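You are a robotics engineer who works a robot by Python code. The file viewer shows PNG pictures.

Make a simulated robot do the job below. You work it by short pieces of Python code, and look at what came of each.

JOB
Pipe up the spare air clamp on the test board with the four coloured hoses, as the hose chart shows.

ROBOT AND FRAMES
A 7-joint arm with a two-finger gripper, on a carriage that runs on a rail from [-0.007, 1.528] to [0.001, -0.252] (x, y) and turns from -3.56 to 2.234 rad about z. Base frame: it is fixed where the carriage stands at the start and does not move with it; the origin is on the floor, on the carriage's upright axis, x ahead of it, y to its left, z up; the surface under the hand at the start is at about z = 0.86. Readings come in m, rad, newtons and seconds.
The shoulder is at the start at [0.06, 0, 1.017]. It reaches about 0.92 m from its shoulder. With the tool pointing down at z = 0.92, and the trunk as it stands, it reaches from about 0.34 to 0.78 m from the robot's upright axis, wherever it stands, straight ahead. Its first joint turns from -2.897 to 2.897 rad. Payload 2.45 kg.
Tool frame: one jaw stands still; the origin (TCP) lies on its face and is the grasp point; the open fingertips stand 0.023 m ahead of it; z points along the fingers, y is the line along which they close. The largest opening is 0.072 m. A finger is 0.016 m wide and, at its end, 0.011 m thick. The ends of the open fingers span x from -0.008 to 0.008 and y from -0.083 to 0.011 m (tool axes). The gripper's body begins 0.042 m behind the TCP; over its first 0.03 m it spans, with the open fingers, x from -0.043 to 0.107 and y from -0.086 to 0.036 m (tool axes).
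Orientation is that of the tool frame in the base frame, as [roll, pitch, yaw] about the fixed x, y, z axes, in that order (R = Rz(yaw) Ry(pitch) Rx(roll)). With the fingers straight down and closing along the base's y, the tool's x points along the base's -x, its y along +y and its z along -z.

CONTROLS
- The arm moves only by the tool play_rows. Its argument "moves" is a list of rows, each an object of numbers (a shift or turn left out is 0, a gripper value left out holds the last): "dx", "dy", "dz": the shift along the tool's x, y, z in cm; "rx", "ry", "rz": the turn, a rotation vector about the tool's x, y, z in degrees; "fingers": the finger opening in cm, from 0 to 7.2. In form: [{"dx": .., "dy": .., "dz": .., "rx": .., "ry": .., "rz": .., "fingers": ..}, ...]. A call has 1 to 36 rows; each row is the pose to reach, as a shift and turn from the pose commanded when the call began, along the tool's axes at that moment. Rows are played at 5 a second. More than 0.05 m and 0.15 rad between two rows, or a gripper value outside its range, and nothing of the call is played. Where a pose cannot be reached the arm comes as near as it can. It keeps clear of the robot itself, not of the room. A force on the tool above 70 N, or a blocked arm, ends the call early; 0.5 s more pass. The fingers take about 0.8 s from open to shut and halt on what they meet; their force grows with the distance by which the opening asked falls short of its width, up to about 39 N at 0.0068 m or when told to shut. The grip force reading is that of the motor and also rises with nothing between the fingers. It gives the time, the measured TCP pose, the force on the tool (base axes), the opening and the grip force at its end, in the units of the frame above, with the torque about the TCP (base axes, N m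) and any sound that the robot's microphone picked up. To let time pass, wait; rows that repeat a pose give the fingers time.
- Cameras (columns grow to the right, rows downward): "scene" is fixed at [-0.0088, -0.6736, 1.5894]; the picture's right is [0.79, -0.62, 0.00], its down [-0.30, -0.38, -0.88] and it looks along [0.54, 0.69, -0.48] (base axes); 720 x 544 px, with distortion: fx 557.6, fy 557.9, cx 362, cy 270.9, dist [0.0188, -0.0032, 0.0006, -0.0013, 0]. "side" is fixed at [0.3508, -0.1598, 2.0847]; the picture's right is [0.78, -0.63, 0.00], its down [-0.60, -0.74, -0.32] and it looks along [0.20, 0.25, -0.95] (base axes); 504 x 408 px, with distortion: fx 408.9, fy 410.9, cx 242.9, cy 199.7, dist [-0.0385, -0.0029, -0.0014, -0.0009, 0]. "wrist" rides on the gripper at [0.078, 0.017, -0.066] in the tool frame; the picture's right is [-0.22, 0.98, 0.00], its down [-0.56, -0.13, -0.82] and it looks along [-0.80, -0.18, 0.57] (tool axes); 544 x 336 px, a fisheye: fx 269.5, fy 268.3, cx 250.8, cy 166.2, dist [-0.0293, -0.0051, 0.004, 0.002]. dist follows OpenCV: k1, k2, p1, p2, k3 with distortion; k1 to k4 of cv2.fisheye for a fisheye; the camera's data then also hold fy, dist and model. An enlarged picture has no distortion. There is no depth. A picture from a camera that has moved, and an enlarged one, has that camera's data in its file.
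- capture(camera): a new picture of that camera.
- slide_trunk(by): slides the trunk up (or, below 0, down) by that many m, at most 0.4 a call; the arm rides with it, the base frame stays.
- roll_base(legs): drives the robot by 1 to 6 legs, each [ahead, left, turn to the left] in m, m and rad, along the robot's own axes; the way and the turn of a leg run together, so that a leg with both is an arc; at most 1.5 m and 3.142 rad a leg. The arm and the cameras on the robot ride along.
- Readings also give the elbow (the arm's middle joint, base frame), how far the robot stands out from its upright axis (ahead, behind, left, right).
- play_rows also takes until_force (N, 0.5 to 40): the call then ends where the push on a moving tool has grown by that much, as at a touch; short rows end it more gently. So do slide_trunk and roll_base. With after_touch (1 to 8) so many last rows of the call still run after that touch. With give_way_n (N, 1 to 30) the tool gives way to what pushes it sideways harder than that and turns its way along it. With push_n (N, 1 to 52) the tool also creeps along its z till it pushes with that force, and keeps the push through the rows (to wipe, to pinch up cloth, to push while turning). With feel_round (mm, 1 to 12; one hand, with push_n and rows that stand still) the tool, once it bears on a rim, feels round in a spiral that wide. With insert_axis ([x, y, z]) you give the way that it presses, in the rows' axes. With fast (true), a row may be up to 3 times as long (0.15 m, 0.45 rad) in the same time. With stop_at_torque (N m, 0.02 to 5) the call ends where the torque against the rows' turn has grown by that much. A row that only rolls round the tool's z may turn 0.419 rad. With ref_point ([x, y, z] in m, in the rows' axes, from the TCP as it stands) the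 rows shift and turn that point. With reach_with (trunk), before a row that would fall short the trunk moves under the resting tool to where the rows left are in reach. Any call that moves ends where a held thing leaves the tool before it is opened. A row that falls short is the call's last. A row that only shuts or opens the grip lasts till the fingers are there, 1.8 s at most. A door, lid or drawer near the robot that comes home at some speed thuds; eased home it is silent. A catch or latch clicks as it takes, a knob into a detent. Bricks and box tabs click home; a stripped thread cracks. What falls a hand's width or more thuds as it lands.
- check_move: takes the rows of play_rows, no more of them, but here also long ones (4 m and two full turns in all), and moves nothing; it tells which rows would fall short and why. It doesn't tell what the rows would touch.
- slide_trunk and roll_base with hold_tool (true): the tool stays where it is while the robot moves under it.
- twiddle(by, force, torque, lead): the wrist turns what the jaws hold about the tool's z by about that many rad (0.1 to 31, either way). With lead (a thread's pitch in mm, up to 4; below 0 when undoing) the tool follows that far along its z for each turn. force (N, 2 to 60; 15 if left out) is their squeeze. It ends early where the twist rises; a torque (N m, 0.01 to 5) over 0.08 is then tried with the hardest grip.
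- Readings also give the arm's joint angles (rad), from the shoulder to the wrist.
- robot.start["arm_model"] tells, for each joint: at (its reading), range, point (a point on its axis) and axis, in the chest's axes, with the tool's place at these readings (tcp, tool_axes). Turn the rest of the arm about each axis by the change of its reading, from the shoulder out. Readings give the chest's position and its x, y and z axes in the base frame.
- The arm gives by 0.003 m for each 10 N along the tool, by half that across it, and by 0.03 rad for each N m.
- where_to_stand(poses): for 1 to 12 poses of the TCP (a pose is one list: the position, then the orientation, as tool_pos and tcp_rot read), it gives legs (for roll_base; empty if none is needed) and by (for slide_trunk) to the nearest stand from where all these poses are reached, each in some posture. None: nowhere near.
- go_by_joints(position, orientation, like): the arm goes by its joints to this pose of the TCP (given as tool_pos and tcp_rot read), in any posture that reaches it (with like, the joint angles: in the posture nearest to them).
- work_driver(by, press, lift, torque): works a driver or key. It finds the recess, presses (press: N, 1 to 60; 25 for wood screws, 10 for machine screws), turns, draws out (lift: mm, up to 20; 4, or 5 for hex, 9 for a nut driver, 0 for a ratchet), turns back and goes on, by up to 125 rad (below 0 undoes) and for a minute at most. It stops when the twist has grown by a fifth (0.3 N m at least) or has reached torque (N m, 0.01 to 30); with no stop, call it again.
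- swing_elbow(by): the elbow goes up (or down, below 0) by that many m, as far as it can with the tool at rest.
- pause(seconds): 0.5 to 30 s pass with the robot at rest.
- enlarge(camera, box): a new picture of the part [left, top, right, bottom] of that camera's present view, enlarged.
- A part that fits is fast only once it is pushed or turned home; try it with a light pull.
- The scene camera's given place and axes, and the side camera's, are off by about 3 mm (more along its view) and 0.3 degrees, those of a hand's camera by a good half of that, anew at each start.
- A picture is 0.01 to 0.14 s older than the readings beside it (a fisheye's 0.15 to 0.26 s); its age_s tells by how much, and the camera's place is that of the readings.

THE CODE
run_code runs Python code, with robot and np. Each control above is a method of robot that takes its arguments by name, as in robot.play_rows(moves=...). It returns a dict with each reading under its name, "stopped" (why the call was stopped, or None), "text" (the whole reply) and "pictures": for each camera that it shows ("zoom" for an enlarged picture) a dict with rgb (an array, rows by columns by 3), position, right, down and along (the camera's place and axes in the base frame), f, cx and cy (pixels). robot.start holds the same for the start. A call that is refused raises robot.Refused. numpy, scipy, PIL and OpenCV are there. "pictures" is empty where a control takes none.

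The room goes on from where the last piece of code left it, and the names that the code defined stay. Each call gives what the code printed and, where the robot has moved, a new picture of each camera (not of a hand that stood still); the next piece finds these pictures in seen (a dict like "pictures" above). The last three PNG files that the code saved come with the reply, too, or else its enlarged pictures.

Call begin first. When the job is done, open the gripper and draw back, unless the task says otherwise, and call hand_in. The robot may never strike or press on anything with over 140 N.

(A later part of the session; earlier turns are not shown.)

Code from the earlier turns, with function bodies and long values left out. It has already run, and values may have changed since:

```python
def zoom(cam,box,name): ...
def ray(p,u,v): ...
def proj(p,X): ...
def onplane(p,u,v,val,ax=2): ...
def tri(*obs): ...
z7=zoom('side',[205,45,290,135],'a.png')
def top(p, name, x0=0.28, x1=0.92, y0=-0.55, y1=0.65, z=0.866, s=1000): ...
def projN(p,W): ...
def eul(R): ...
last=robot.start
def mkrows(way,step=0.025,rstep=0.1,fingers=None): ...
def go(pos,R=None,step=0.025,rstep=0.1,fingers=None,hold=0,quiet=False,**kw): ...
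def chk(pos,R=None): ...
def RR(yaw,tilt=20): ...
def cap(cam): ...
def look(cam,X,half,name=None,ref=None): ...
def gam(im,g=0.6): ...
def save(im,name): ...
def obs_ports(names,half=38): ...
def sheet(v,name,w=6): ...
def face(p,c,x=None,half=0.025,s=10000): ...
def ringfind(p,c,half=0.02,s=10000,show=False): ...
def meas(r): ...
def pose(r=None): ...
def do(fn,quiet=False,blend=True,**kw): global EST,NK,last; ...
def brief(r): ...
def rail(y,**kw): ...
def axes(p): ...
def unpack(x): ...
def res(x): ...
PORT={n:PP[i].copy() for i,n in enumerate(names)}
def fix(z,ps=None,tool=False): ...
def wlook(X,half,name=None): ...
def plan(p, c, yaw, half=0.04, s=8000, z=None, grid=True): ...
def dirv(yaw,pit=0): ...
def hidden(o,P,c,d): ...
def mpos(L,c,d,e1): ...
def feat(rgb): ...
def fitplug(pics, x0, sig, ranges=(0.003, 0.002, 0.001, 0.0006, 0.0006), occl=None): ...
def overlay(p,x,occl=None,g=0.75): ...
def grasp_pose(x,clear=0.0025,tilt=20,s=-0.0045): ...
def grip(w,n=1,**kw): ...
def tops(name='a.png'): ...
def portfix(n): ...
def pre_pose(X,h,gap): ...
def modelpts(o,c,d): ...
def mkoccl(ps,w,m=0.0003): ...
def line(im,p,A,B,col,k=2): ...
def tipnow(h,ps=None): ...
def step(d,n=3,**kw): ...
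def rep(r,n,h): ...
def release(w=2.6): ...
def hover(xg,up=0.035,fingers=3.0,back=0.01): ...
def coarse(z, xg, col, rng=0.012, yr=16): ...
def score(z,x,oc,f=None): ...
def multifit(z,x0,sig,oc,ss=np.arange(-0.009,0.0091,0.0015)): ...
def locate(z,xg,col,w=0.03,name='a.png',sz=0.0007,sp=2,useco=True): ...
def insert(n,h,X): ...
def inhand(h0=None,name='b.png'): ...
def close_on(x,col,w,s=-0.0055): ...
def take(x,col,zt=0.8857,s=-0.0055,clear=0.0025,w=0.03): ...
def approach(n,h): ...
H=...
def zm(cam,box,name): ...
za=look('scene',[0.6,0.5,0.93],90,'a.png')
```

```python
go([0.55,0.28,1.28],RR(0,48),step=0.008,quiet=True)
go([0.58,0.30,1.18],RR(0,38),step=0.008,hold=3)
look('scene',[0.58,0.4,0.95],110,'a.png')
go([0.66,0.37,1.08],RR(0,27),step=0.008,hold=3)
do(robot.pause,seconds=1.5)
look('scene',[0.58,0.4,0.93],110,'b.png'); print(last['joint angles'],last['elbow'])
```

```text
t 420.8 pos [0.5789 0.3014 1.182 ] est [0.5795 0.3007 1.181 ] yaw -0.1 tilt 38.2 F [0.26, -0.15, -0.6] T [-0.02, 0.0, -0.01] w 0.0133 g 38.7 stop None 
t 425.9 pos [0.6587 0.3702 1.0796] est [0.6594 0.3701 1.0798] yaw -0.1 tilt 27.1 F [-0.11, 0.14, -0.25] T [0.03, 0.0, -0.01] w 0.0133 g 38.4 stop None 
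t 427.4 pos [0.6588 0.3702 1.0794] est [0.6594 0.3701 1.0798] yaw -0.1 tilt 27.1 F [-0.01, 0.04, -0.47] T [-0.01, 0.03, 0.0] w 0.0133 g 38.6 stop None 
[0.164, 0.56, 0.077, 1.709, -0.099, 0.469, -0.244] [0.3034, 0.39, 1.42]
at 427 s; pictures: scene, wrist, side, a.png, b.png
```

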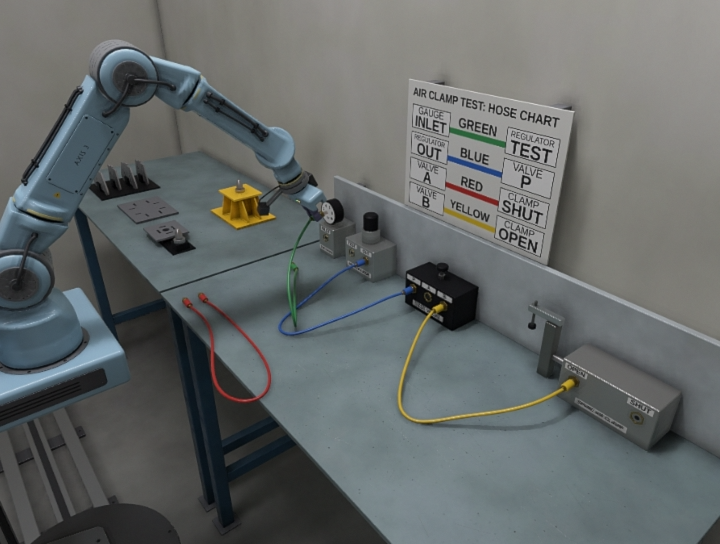

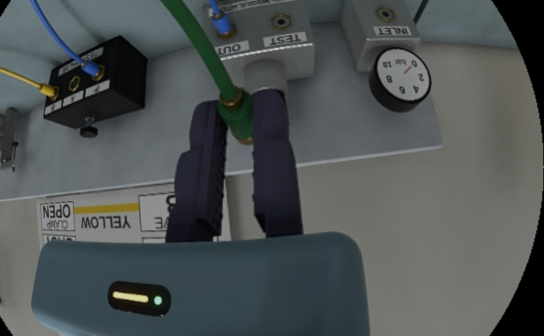

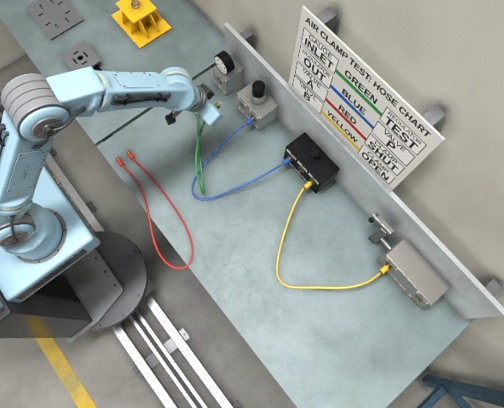

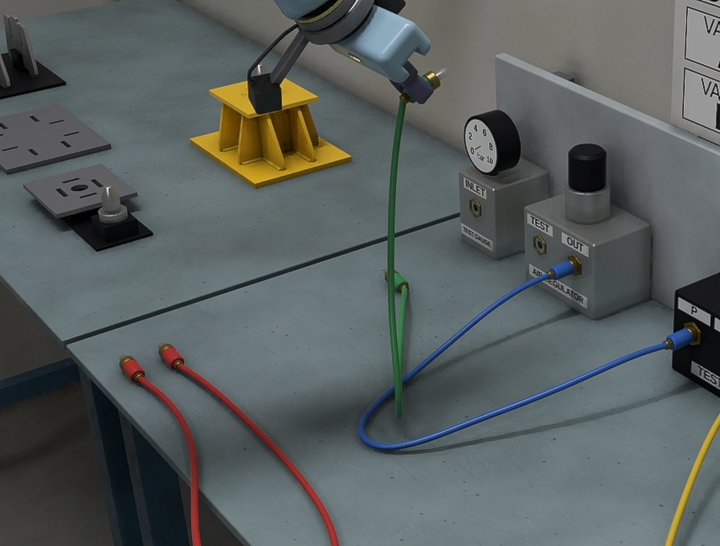

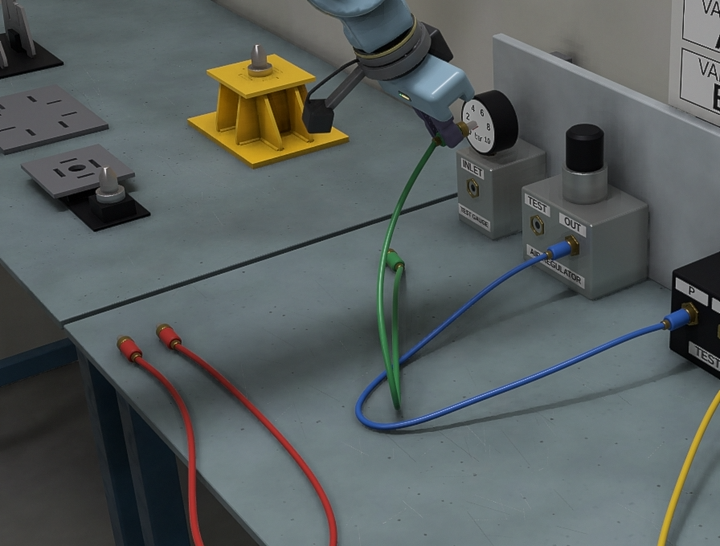

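```python
go([0.72,0.398,1.01],RR(0,20),step=0.008,hold=1)
H=inhand(H)
H,X=approach('TEST',H)
```

```text
t 430.4 pos [0.7207 0.3987 1.0099] est [0.7204 0.3984 1.0099] yaw 0.3 tilt 20.2 F [1.0, -0.5, 0.4] T [-0.02, 0.03, 0.03] w 0.0133 g 38.7 stop None 
scores [0.82, 0.82, 0.82, 0.82, 0.82]
inhand [ 0.0121 -0.0067 -0.0192  0.0419  1.3602] tip [ 0.0401 -0.0067 -0.0185]
port TEST seen-offset mm [ 0.   -0.45  0.35] score 0.52
port TEST seen-offset mm [0.   0.65 0.45] score 0.51
port TEST seen-offset mm [ 0.   -0.05 -0.95] score 0.52
scores [0.96, 0.96, 0.96, 0.96, 0.96]
inhand [ 0.012  -0.0067 -0.0192  0.117   1.3288] tip [ 0.04   -0.0066 -0.0185]
at 434 s; pictures: scene, wrist, side, a.png, b.png
```

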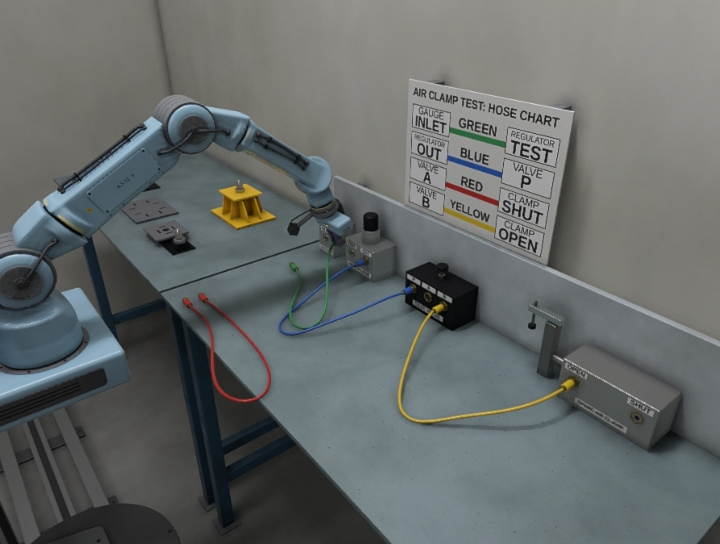

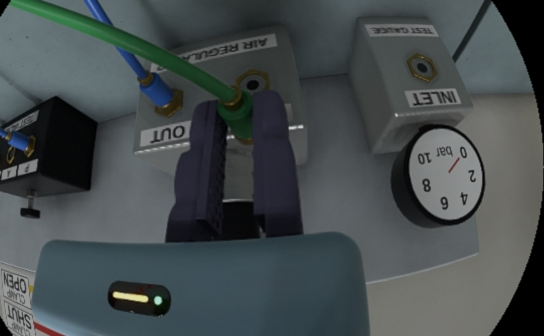

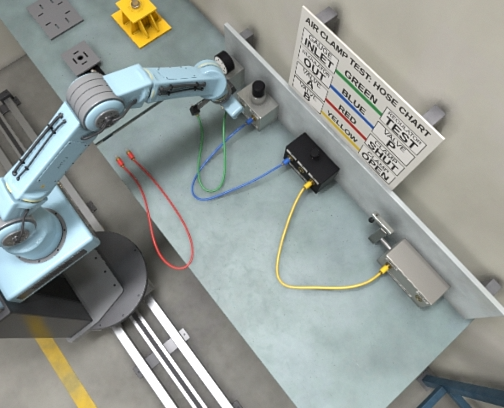

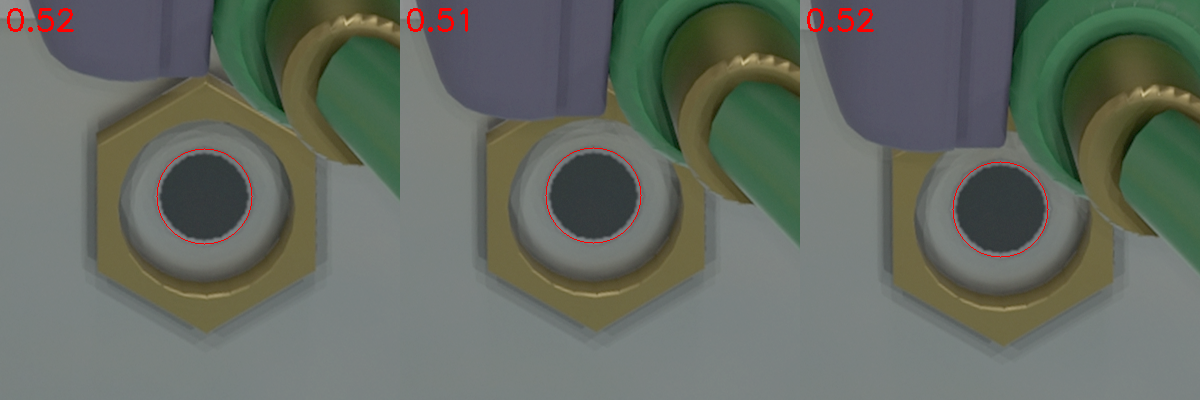

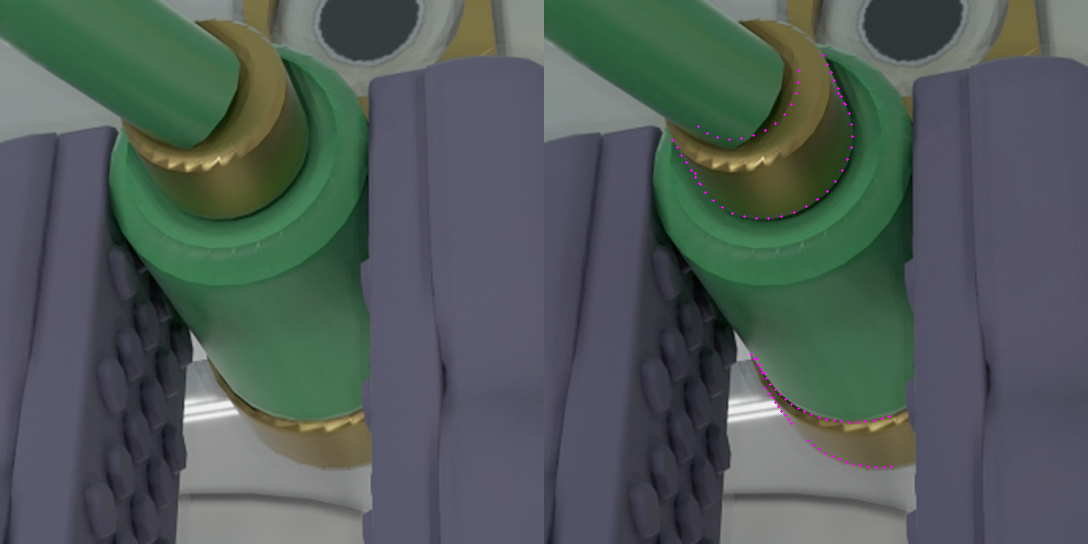

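```python
ok=insert('TEST',H,(X+PORT['TEST'])/2)
if ok:
    release(); go([0.62,0.58,1.08],RR(50),fingers=3.0)
    look('scene',[0.64,0.38,0.89],75,'b.png'); tops()
```

```text
t 436.2 pos [0.7529 0.3988 0.9339] est [0.754  0.3981 0.9342] yaw 0.3 tilt 18.6 F [0.66, -0.31, -0.13] T [-0.06, -0.01, 0.0] w 0.0133 g 39.0 stop None 
cmd depth -0.5 meas [-2.2  0.2 -1.9] F [-0.01, 0.18, -0.42] T [0.03, -0.03, 0.05] w 0.0133 None {}
cmd depth 1.0 meas [ 0.6  1.2 -1.7] F [0.03, -0.41, -0.46] T [0.02, -0.03, 0.03] w 0.0133 None {}
cmd depth 2.5 meas [ 1.8 -0.1 -1.3] F [-1.28, 0.8, 0.72] T [0.06, -0.04, 0.02] w 0.0133 None {}
cmd depth 4.0 meas [3.6 0.8 0.6] F [-2.77, -0.65, 0.48] T [-0.02, 0.02, -0.04] w 0.0133 None {}
cmd depth 5.5 meas [ 4.3  0.2 -0.8] F [-5.52, -0.14, 2.26] T [0.0, 0.04, -0.01] w 0.0133 None {}
cmd depth 7.0 meas [ 5.3 -0.4 -0.3] F [-3.5, -0.48, -0.13] T [0.0, 0.07, -0.02] w 0.0133 None {}
cmd depth 8.5 meas [ 6.6  0.1 -0.7] F [-6.61, -0.16, 2.22] T [-0.04, 0.0, -0.04] w 0.0133 None {}
cmd depth 10.0 meas [8.5 0.2 1. ] F [-8.0, 0.43, 0.49] T [0.0, 0.13, -0.02] w 0.0133 None {}
cmd depth 11.5 meas [8.8 0.1 0.9] F [-9.79, 0.67, 2.49] T [-0.01, 0.09, -0.03] w 0.0133 None {}
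cmd depth 13.0 meas [ 8.7 -0.5  0.4] F [-13.41, 0.83, 1.51] T [0.0, 0.19, -0.04] w 0.0133 None {}
cmd depth 14.5 meas [ 9.  -0.5  0.3] F [-14.15, 0.8, 1.19] T [0.01, 0.21, -0.05] w 0.0133 None {}
cmd depth 16.0 meas [11.   0.7 -0.6] F [-12.77, 0.57, 0.94] T [0.02, 0.19, -0.06] w 0.0133 None {}
cmd depth 17.5 meas [13.4  0.1 -1. ] F [-13.32, 0.38, 2.51] T [0.02, 0.2, -0.07] w 0.0133 None {'heard': 'snap'}
cmd depth 19.0 meas [13.4 -0.1 -1.1] F [-19.22, 0.41, 1.21] T [0.01, 0.33, -0.06] w 0.0133 None {}
cmd depth 16.5 meas [13.5 -0.  -1.1] F [-12.02, -0.2, 0.19] T [-0.02, 0.28, 0.02] w 0.0133 None {}
cmd depth 14.0 meas [13.4 -0.  -1. ] F [-3.41, 0.02, 0.12] T [-0.02, 0.14, 0.01] w 0.0133 None {}
cmd depth 13.0 meas [13.4  0.  -1. ] F [-0.37, 0.26, -0.14] T [0.01, 0.05, 0.02] w 0.0133 None {}
cmd depth 12.0 meas [13.4 -0.  -1. ] F [2.84, -0.92, -2.13] T [-0.03, 0.04, 0.03] w 0.0133 None {}
cmd depth 11.0 meas [13.4  0.  -0.9] F [6.45, -1.44, -2.78] T [0.0, 0.0, -0.05] w 0.0133 None {}
cmd depth 12.6 meas [13.4  0.  -0.9] F [2.53, -1.23, -0.12] T [-0.01, -0.01, -0.01] w 0.0133 None {}
cmd depth 13.2 meas [13.3  0.1 -1. ] F [-0.52, -0.57, 0.28] T [0.01, 0.0, -0.03] w 0.0133 None {}
snap True held True
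t 452.2 pos [0.7693 0.3983 0.9334] est [0.7693 0.3974 0.9351] yaw 0.3 tilt 18.6 F [-0.06, 1.51, 0.08] T [0.06, 0.0, 0.02] w 0.0263 g 0.0 stop None 
t 455.1 pos [0.7311 0.4001 1.0108] est [0.7312 0.4005 1.0102] yaw 0.1 tilt 18.5 F [0.2, -0.6, -0.4] T [0.02, 0.0, 0.01] w 0.0263 g 0.0 stop None 
t 457.4 pos [0.6185 0.5781 1.0801] est [0.6192 0.5791 1.0801] yaw 49.9 tilt 19.9 F [-0.4, -0.9, 0.2] T [0.0, 0.04, -0.01] w 0.0303 g 0.2 stop None
at 457 s; pictures: scene, wrist, side, b.png, a.png
```

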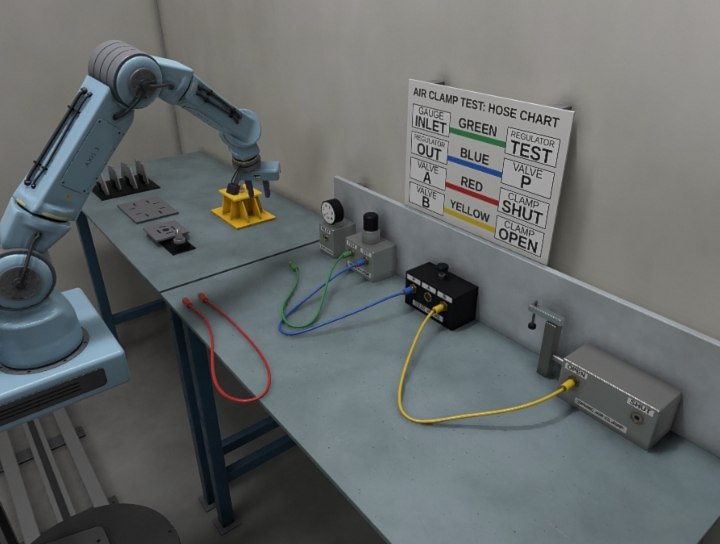

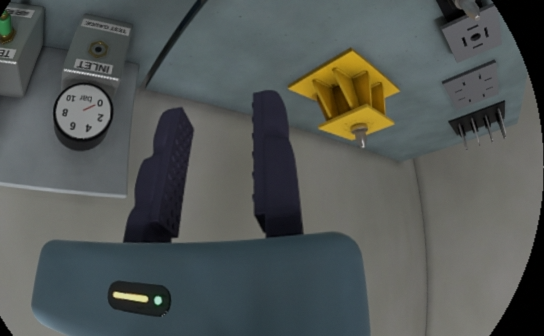

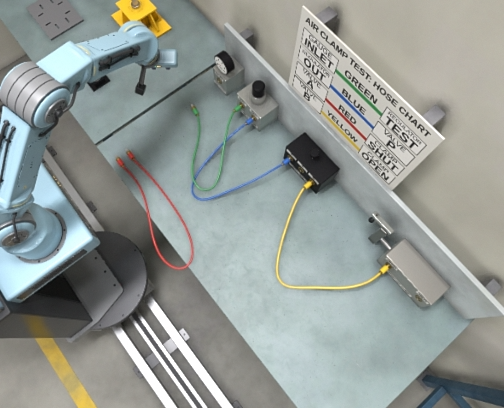

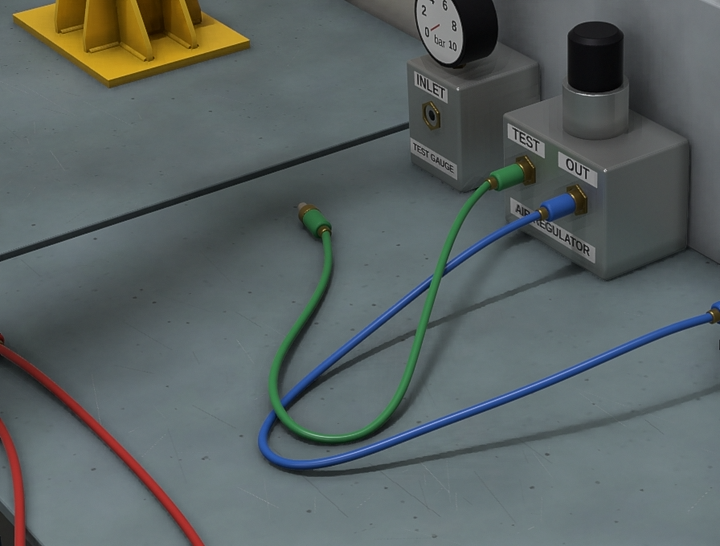

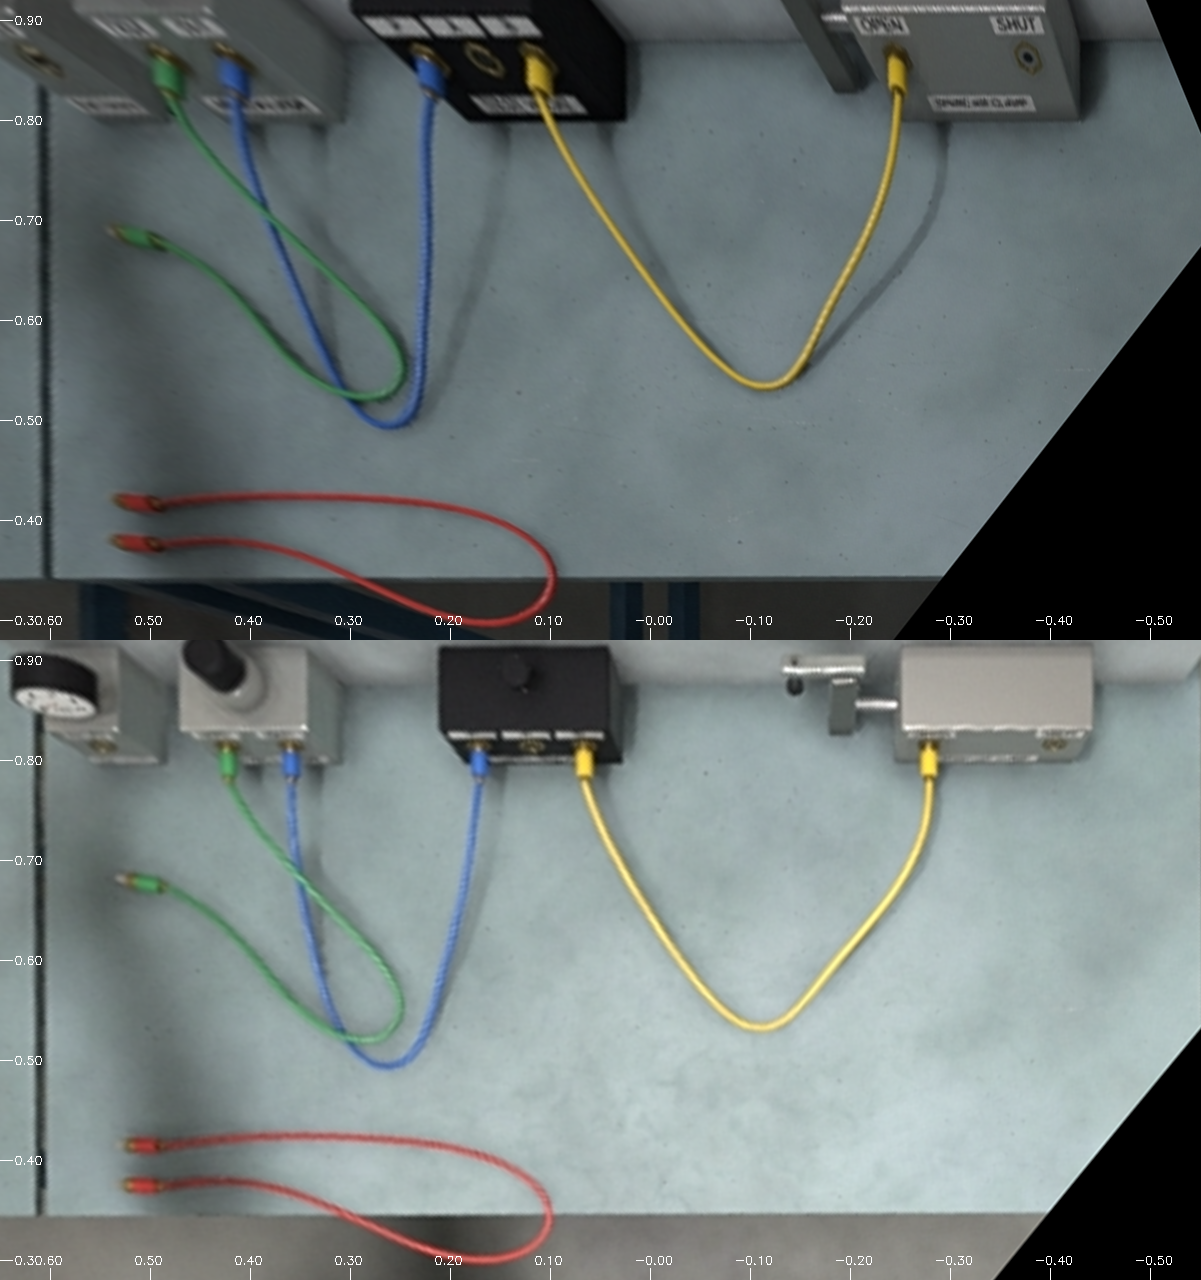

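```python
do(robot.slide_trunk,by=-0.07)
xg=np.array([0.677,0.499,0.868,78,0]); z=hover(xg,up=0.03,back=0.0); xp=locate(z,xg,'g')
if np.linalg.norm(xp[:2]-xg[:2])<0.012 and take(xp,'g',s=-0.0045):
    p,R=pose(); go(p+[0,0,0.05],R,step=0.012,hold=2); H=inhand()
```

```text
t 458.8 pos [0.618  0.5773 1.011 ] est [0.618  0.5773 1.011 ] yaw 49.8 tilt 19.9 F [0.1, -0.5, -0.9] T [-0.03, 0.01, -0.01] w 0.0303 g 0.1 stop None 
t 461.4 pos [0.6637 0.4905 0.9161] est [0.6645 0.4904 0.9157] yaw 78.5 tilt 20.3 F [0.14, 0.05, -0.35] T [0.02, 0.0, 0.0] w 0.0303 g 0.1 stop None 
scores [1.0, 1.0, 1.0, 1.0, 1.0, 0.72, 0.71, 0.7, 0.63, 0.6, 0.6, 0.6, 0.57]
coarse 0.97 [ 0.677  0.496  0.868 82.     0.   ] fine [ 0.677   0.4962  0.8679 79.0235 -1.1524]
t 464.0 pos [0.6658 0.4878 0.885 ] est [0.6653 0.4875 0.8855] yaw 78.9 tilt 19.7 F [0.05, -0.27, -0.02] T [0.0, 0.01, -0.01] w 0.0303 g 0.0 stop None 
scores [0.99, 0.99, 0.98, 0.96, 0.94, 0.87, 0.86, 0.85, 0.72, 0.71, 0.69, 0.69, 0.67]
coarse 0.00 [ 0.677   0.4962  0.868  79.0235 -1.1524] fine [ 0.6771  0.4951  0.8684 79.9251  1.3523]
t 465.4 pos [0.6677 0.4849 0.8849] est [0.6674 0.4857 0.8855] yaw 80.0 tilt 20.2 F [-0.04, 0.11, -0.01] T [0.02, 0.03, 0.0] w 0.0134 g 38.7 stop None 
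t 465.9 pos [0.6677 0.4849 0.8849] est [0.6674 0.4857 0.8855] yaw 80.0 tilt 20.2 F [0.34, 0.35, 0.12] T [-0.01, 0.03, -0.01] w 0.0134 g 39.1 stop None 
t 467.5 pos [0.6663 0.4862 0.9337] est [0.6671 0.4858 0.9351] yaw 80.0 tilt 20.2 F [-0.31, 0.12, -0.29] T [0.01, 0.01, 0.01] w 0.0134 g 39.3 stop None 
scores [0.93, 0.93, 0.93, 0.92, 0.88, 0.88, 0.75, 0.61, 0.6]
inhand [ 0.0104 -0.0067 -0.0179 -0.1598  0.8017] tip [ 0.0384 -0.0068 -0.0175]
at 468 s; pictures: scene, wrist, side, a.png, b.png
```

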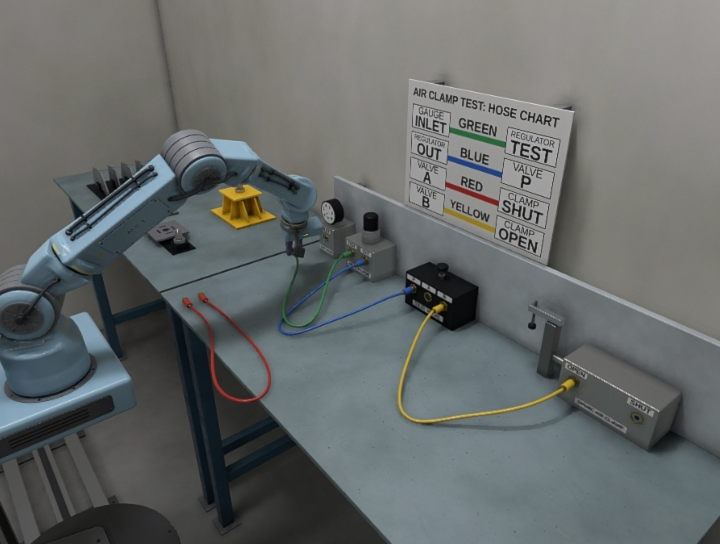

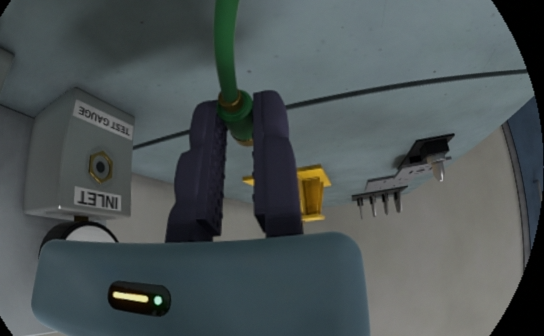

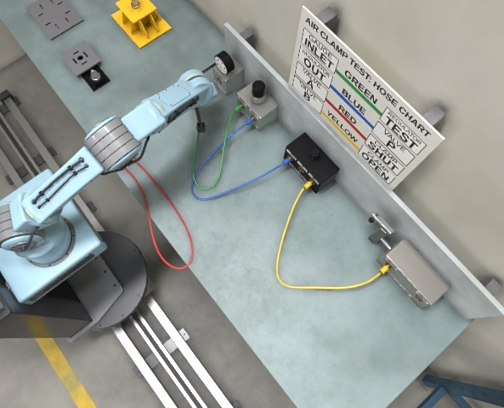

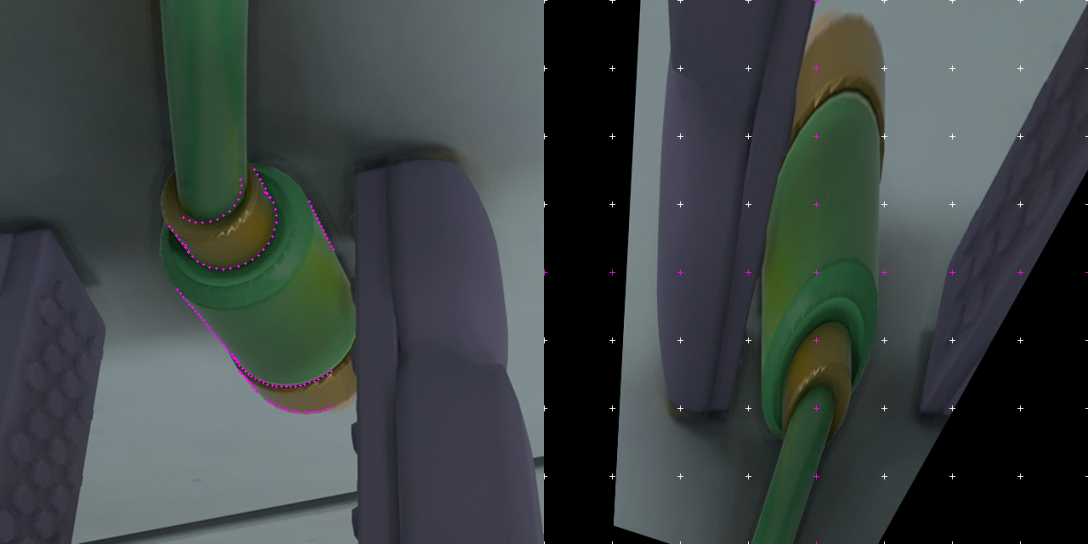

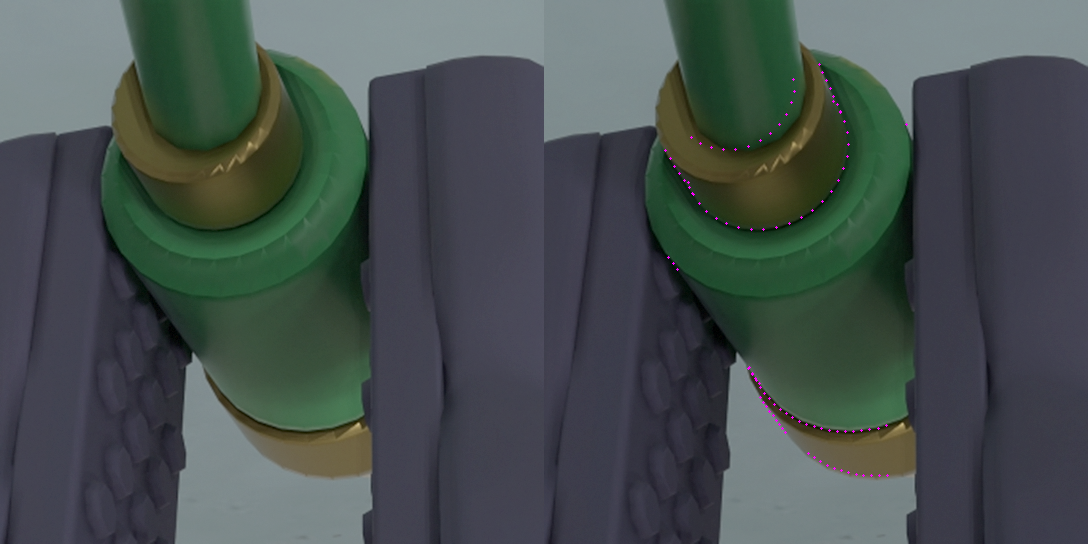

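```python
print('dial',tri((seen['scene'],328,213),(seen['side'],221,63)))
go([0.67,0.56,1.02],RR(35),step=0.012,rstep=0.07)
go([0.69,0.60,1.04],RR(-5),step=0.012,rstep=0.07)
go([0.72,0.53,1.0],RR(0),step=0.012,rstep=0.07)
H,X=approach('INLET',H)
```

```text
dial (array([0.8132, 0.5247, 0.9862]), [0.0, 0.0])
t 470.3 pos [0.67   0.5595 1.0215] est [0.67   0.5597 1.0208] yaw 34.9 tilt 20.2 F [-0.6, -0.2, -0.3] T [0.02, 0.0, -0.04] w 0.0134 g 38.7 stop None 
t 472.7 pos [0.6906 0.5995 1.0412] est [0.6902 0.5998 1.0404] yaw -4.6 tilt 20.1 F [0.1, -0.6, 0.0] T [-0.02, 0.01, 0.04] w 0.0134 g 39.1 stop None 
t 474.6 pos [0.7206 0.5304 0.9991] est [0.7203 0.5302 0.9995] yaw -0.2 tilt 19.9 F [0.2, 0.2, 0.2] T [-0.06, -0.01, -0.02] w 0.0134 g 39.1 stop None 
port INLET seen-offset mm [ 0.   -0.45 -0.55] score 0.47
port INLET seen-offset mm [ 0.   -0.75 -0.45] score 0.48
port INLET seen-offset mm [ 0.   -1.95 -0.35] score 0.49
scores [0.93, 0.92, 0.92, 0.92, 0.92]
inhand [ 0.0104 -0.0067 -0.0179  0.2791  0.9078] tip [ 0.0384 -0.0065 -0.0175]
at 478 s; pictures: scene, wrist, side, a.png, b.png
```

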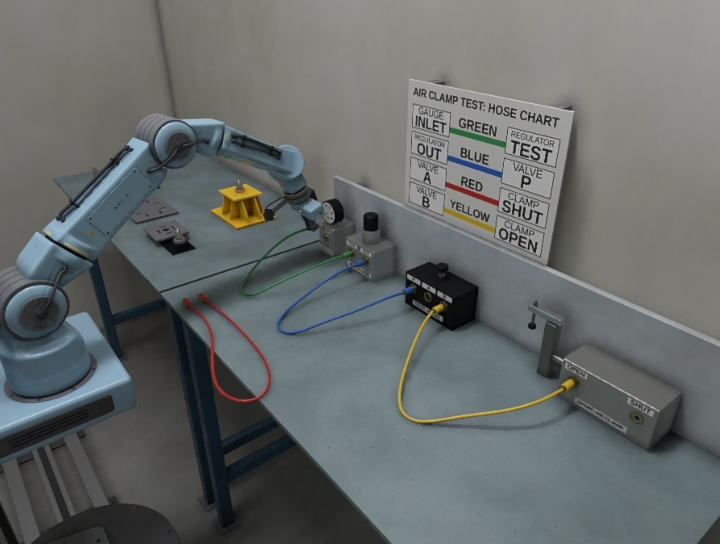

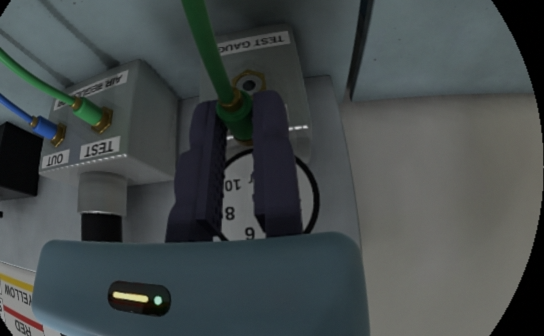

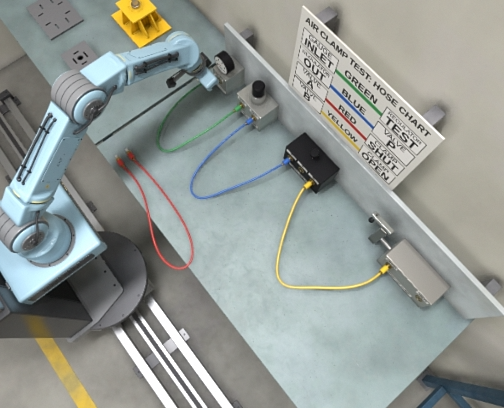

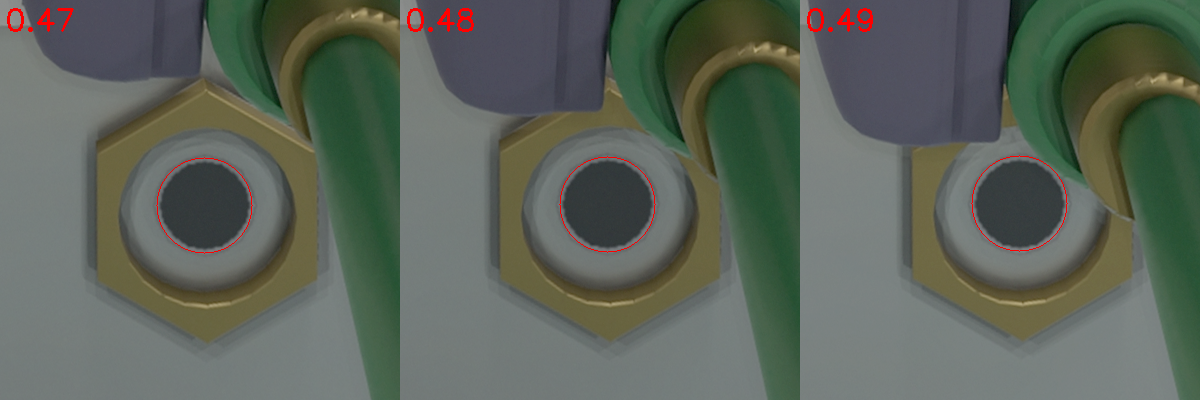

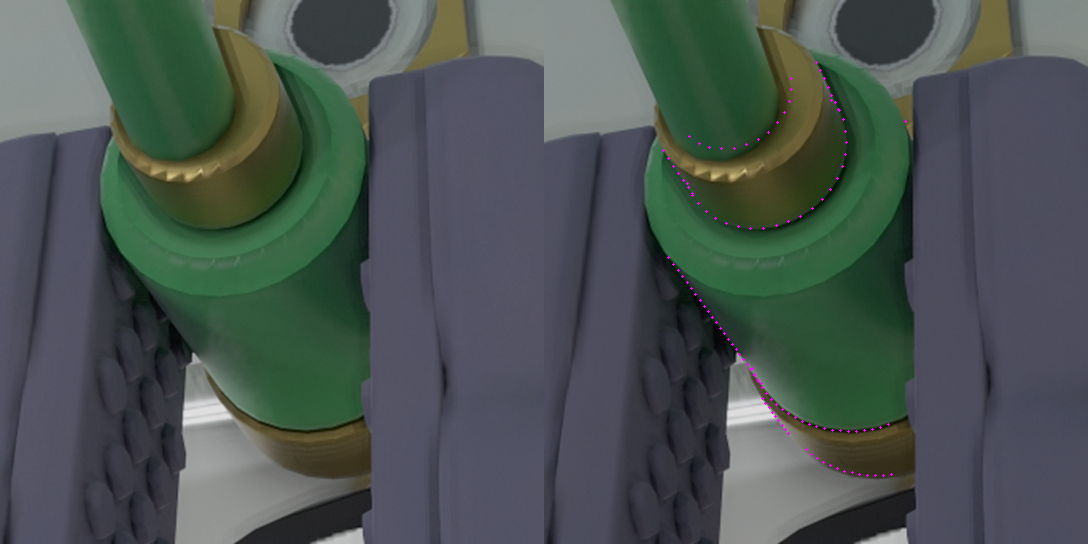

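```python
D,e=tri((za,544,143),(z7,129,92)); print('dial face',D,e)
if D[0]>0.805:
    ok=insert('INLET',H,PORT['INLET']+[0,-0.0007,-0.0003])
    if ok:
        release(); go([0.58,0.55,1.08],RR(60),fingers=3.0)
        look('scene',[0.76,0.43,0.91],50,'b.png'); tops()
```

```text
dial face [0.8042 0.5136 0.9948] [0.0009, 0.0009]
at 478 s; pictures: none, as the robot has not moved
```

```python
ok=insert('INLET',H,PORT['INLET']+[0,-0.0007,-0.0003])
if ok:
    release(); go([0.58,0.55,1.08],RR(60),fingers=3.0)
    look('scene',[0.76,0.43,0.91],50,'b.png'); tops()
```

```text
t 480.6 pos [0.7563 0.5184 0.9333] est [0.7553 0.5172 0.9327] yaw 0.4 tilt 19.1 F [-0.04, -0.32, -0.38] T [-0.02, 0.01, 0.01] w 0.0134 g 39.0 stop None 
cmd depth -0.5 meas [-0.1  0.3  0.5] F [-0.07, -0.19, -0.19] T [0.02, 0.01, 0.01] w 0.0134 None {}
cmd depth 1.0 meas [ 0.4  0.3 -0.4] F [0.3, -0.03, -0.37] T [0.01, 0.05, 0.03] w 0.0134 None {}
cmd depth 2.5 meas [1.6 0.2 0.9] F [-1.5, 1.13, -0.62] T [0.03, 0.05, 0.06] w 0.0134 None {}
cmd depth 4.0 meas [ 3.4  0.2 -0.2] F [-4.09, 1.44, 1.6] T [0.0, 0.0, 0.04] w 0.0134 None {}
cmd depth 5.5 meas [5.1 0.4 0.4] F [-5.59, 0.69, 1.82] T [0.01, -0.03, -0.02] w 0.0134 None {}
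cmd depth 7.0 meas [ 5.9  0.1 -0.2] F [-4.11, 1.25, 0.02] T [0.03, 0.09, 0.05] w 0.0134 None {}
cmd depth 8.5 meas [ 6.1  0.2 -0.3] F [-6.37, 0.4, -0.41] T [0.02, 0.13, 0.0] w 0.0134 None {}
cmd depth 10.0 meas [ 7.9  0.5 -0.5] F [-8.69, 0.24, -0.71] T [0.03, 0.17, 0.0] w 0.0134 None {}
cmd depth 11.5 meas [ 8.1  0.6 -0.5] F [-10.34, 0.82, -0.23] T [-0.02, 0.17, -0.01] w 0.0134 None {}
cmd depth 13.0 meas [7.3 1.3 0.7] F [-13.66, -0.19, 0.07] T [-0.01, 0.26, -0.07] w 0.0134 None {}
cmd depth 14.5 meas [10.3  1.3  1. ] F [-11.42, 0.18, -0.2] T [-0.02, 0.21, -0.05] w 0.0134 None {}
cmd depth 16.0 meas [12.9  0.5  2.6] F [-11.64, -0.84, -1.47] T [-0.02, 0.21, -0.12] w 0.0134 None {'heard': 'snap'}
cmd depth 17.5 meas [13.   0.5  2.5] F [-14.15, -0.09, -0.78] T [-0.01, 0.24, -0.08] w 0.0134 None {}
cmd depth 19.0 meas [13.1  0.6  2.6] F [-19.63, -0.13, 0.18] T [0.0, 0.27, -0.08] w 0.0134 None {}
cmd depth 16.5 meas [13.1  0.5  2.5] F [-12.37, 1.28, 0.29] T [0.04, 0.18, -0.05] w 0.0134 None {}
cmd depth 14.0 meas [13.1  0.5  2.6] F [-6.49, 1.37, 0.07] T [0.01, 0.15, 0.0] w 0.0134 None {}
cmd depth 13.0 meas [13.1  0.6  2.6] F [-2.23, 1.78, -0.06] T [0.01, 0.11, 0.0] w 0.0134 None {}
cmd depth 12.0 meas [13.1  0.6  2.7] F [2.36, 2.25, -2.53] T [0.05, 0.11, 0.03] w 0.0134 None {}
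cmd depth 11.0 meas [13.1  0.6  2.7] F [2.41, 2.34, -2.06] T [0.04, 0.09, 0.05] w 0.0134 None {}
cmd depth 10.0 meas [13.   0.6  2.7] F [6.63, 2.34, -2.36] T [0.06, 0.04, 0.12] w 0.0134 None {}
cmd depth 11.7 meas [13.   0.5  2.7] F [0.05, 0.44, 0.18] T [0.04, -0.01, 0.03] w 0.0134 None {}
snap True held True
t 496.4 pos [0.7703 0.519  0.9356] est [0.7689 0.5178 0.9326] yaw 0.3 tilt 19.1 F [-0.18, 1.28, -0.13] T [0.03, 0.06, 0.03] w 0.0263 g 0.1 stop None 
t 499.4 pos [0.7306 0.5201 1.0072] est [0.731  0.5204 1.0076] yaw 0.4 tilt 19.3 F [-1.3, 0.1, -0.5] T [-0.03, 0.01, -0.01] w 0.0263 g 0.1 stop None 
t 502.1 pos [0.5814 0.5507 1.0811] est [0.5807 0.5504 1.0806] yaw 60.0 tilt 19.8 F [1.1, -0.8, 0.9] T [0.03, 0.02, 0.01] w 0.0306 g 0.0 stop None
at 502 s; pictures: scene, wrist, side, b.png, a.png
```

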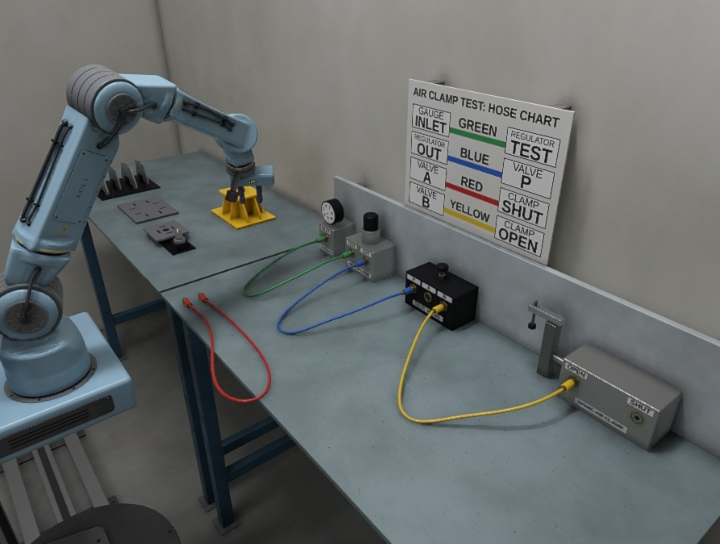

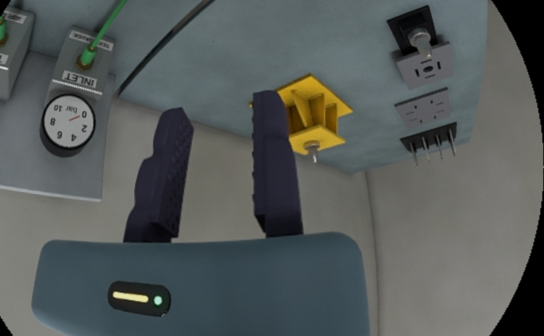

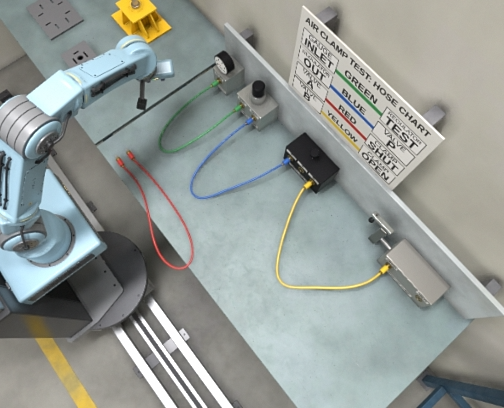

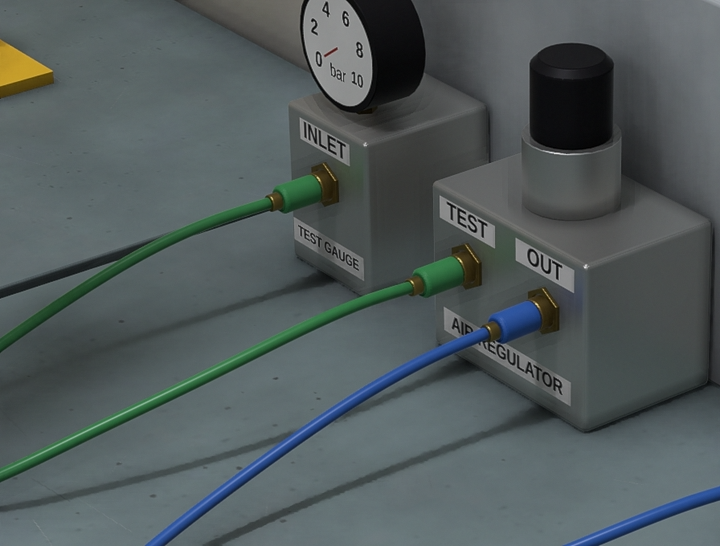

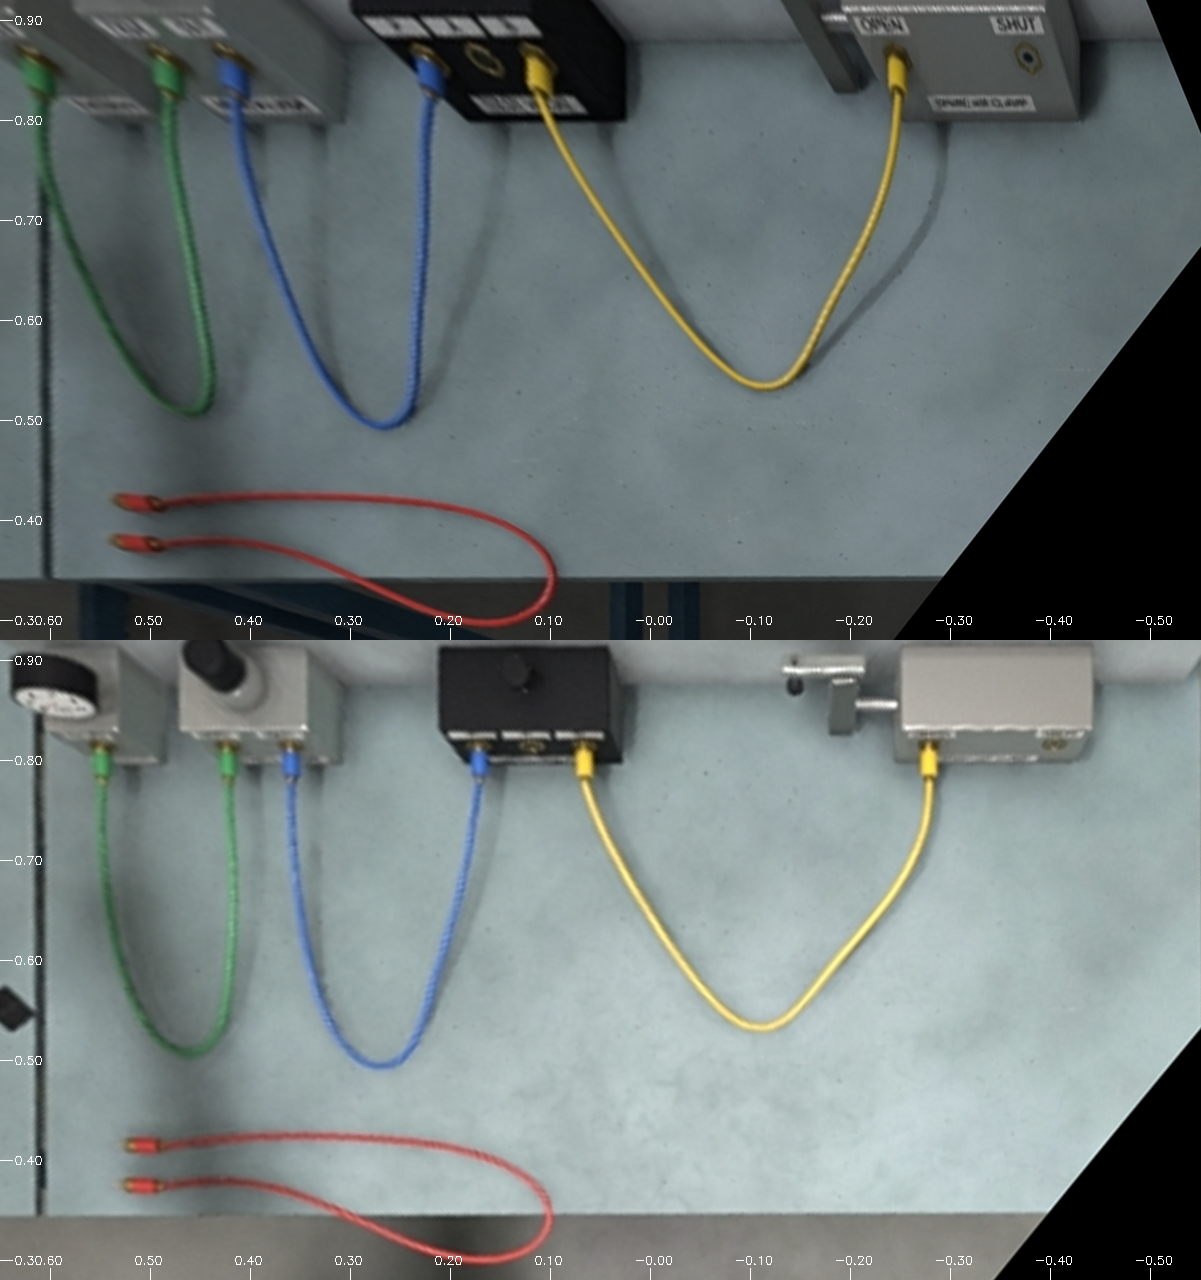

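```python
go([0.50,0.62,1.08],RR(85),fingers=3.0)
rail(0.27)
xg=np.array([0.415,0.499,0.868,90,0]); z=hover(xg,up=0.03,back=0.0); xp=locate(z,xg,'r')
print(last['joint angles'],last['elbow'])
```

```text
t 503.6 pos [0.5011 0.6202 1.0802] est [0.5005 0.6201 1.0801] yaw 84.9 tilt 20.1 F [0.2, -0.6, 0.0] T [0.01, -0.01, -0.02] w 0.0306 g 0.1 stop None 
t 505.2 pos [0.5017 0.4635 1.0799] est [0.5017 0.4635 1.0799] yaw 84.8 tilt 19.9 F [-0.4, -0.6, 0.7] T [-0.03, -0.03, -0.01] w 0.0306 g 0.1 stop None 
base [-0.005, 0.271, 0.003]
t 508.9 pos [0.4038 0.4888 0.9188] est [0.4044 0.4885 0.9172] yaw 90.2 tilt 20.1 F [0.24, 0.0, -0.29] T [0.02, 0.0, 0.02] w 0.0306 g 0.1 stop None 
scores [1.0, 1.0, 1.0, 1.0, 0.99, 0.78, 0.74, 0.74, 0.74, 0.72, 0.65, 0.65, 0.62]
coarse 0.86 [ 0.417  0.491  0.868 86.     0.   ] fine [ 0.4174  0.494   0.8671 87.4685  0.5005]
[0.07, 0.55, 0.625, 2.272, -0.066, 0.283, -1.194] [0.2948, 0.2733, 1.3583]
at 509 s; pictures: scene, wrist, side, a.png
```

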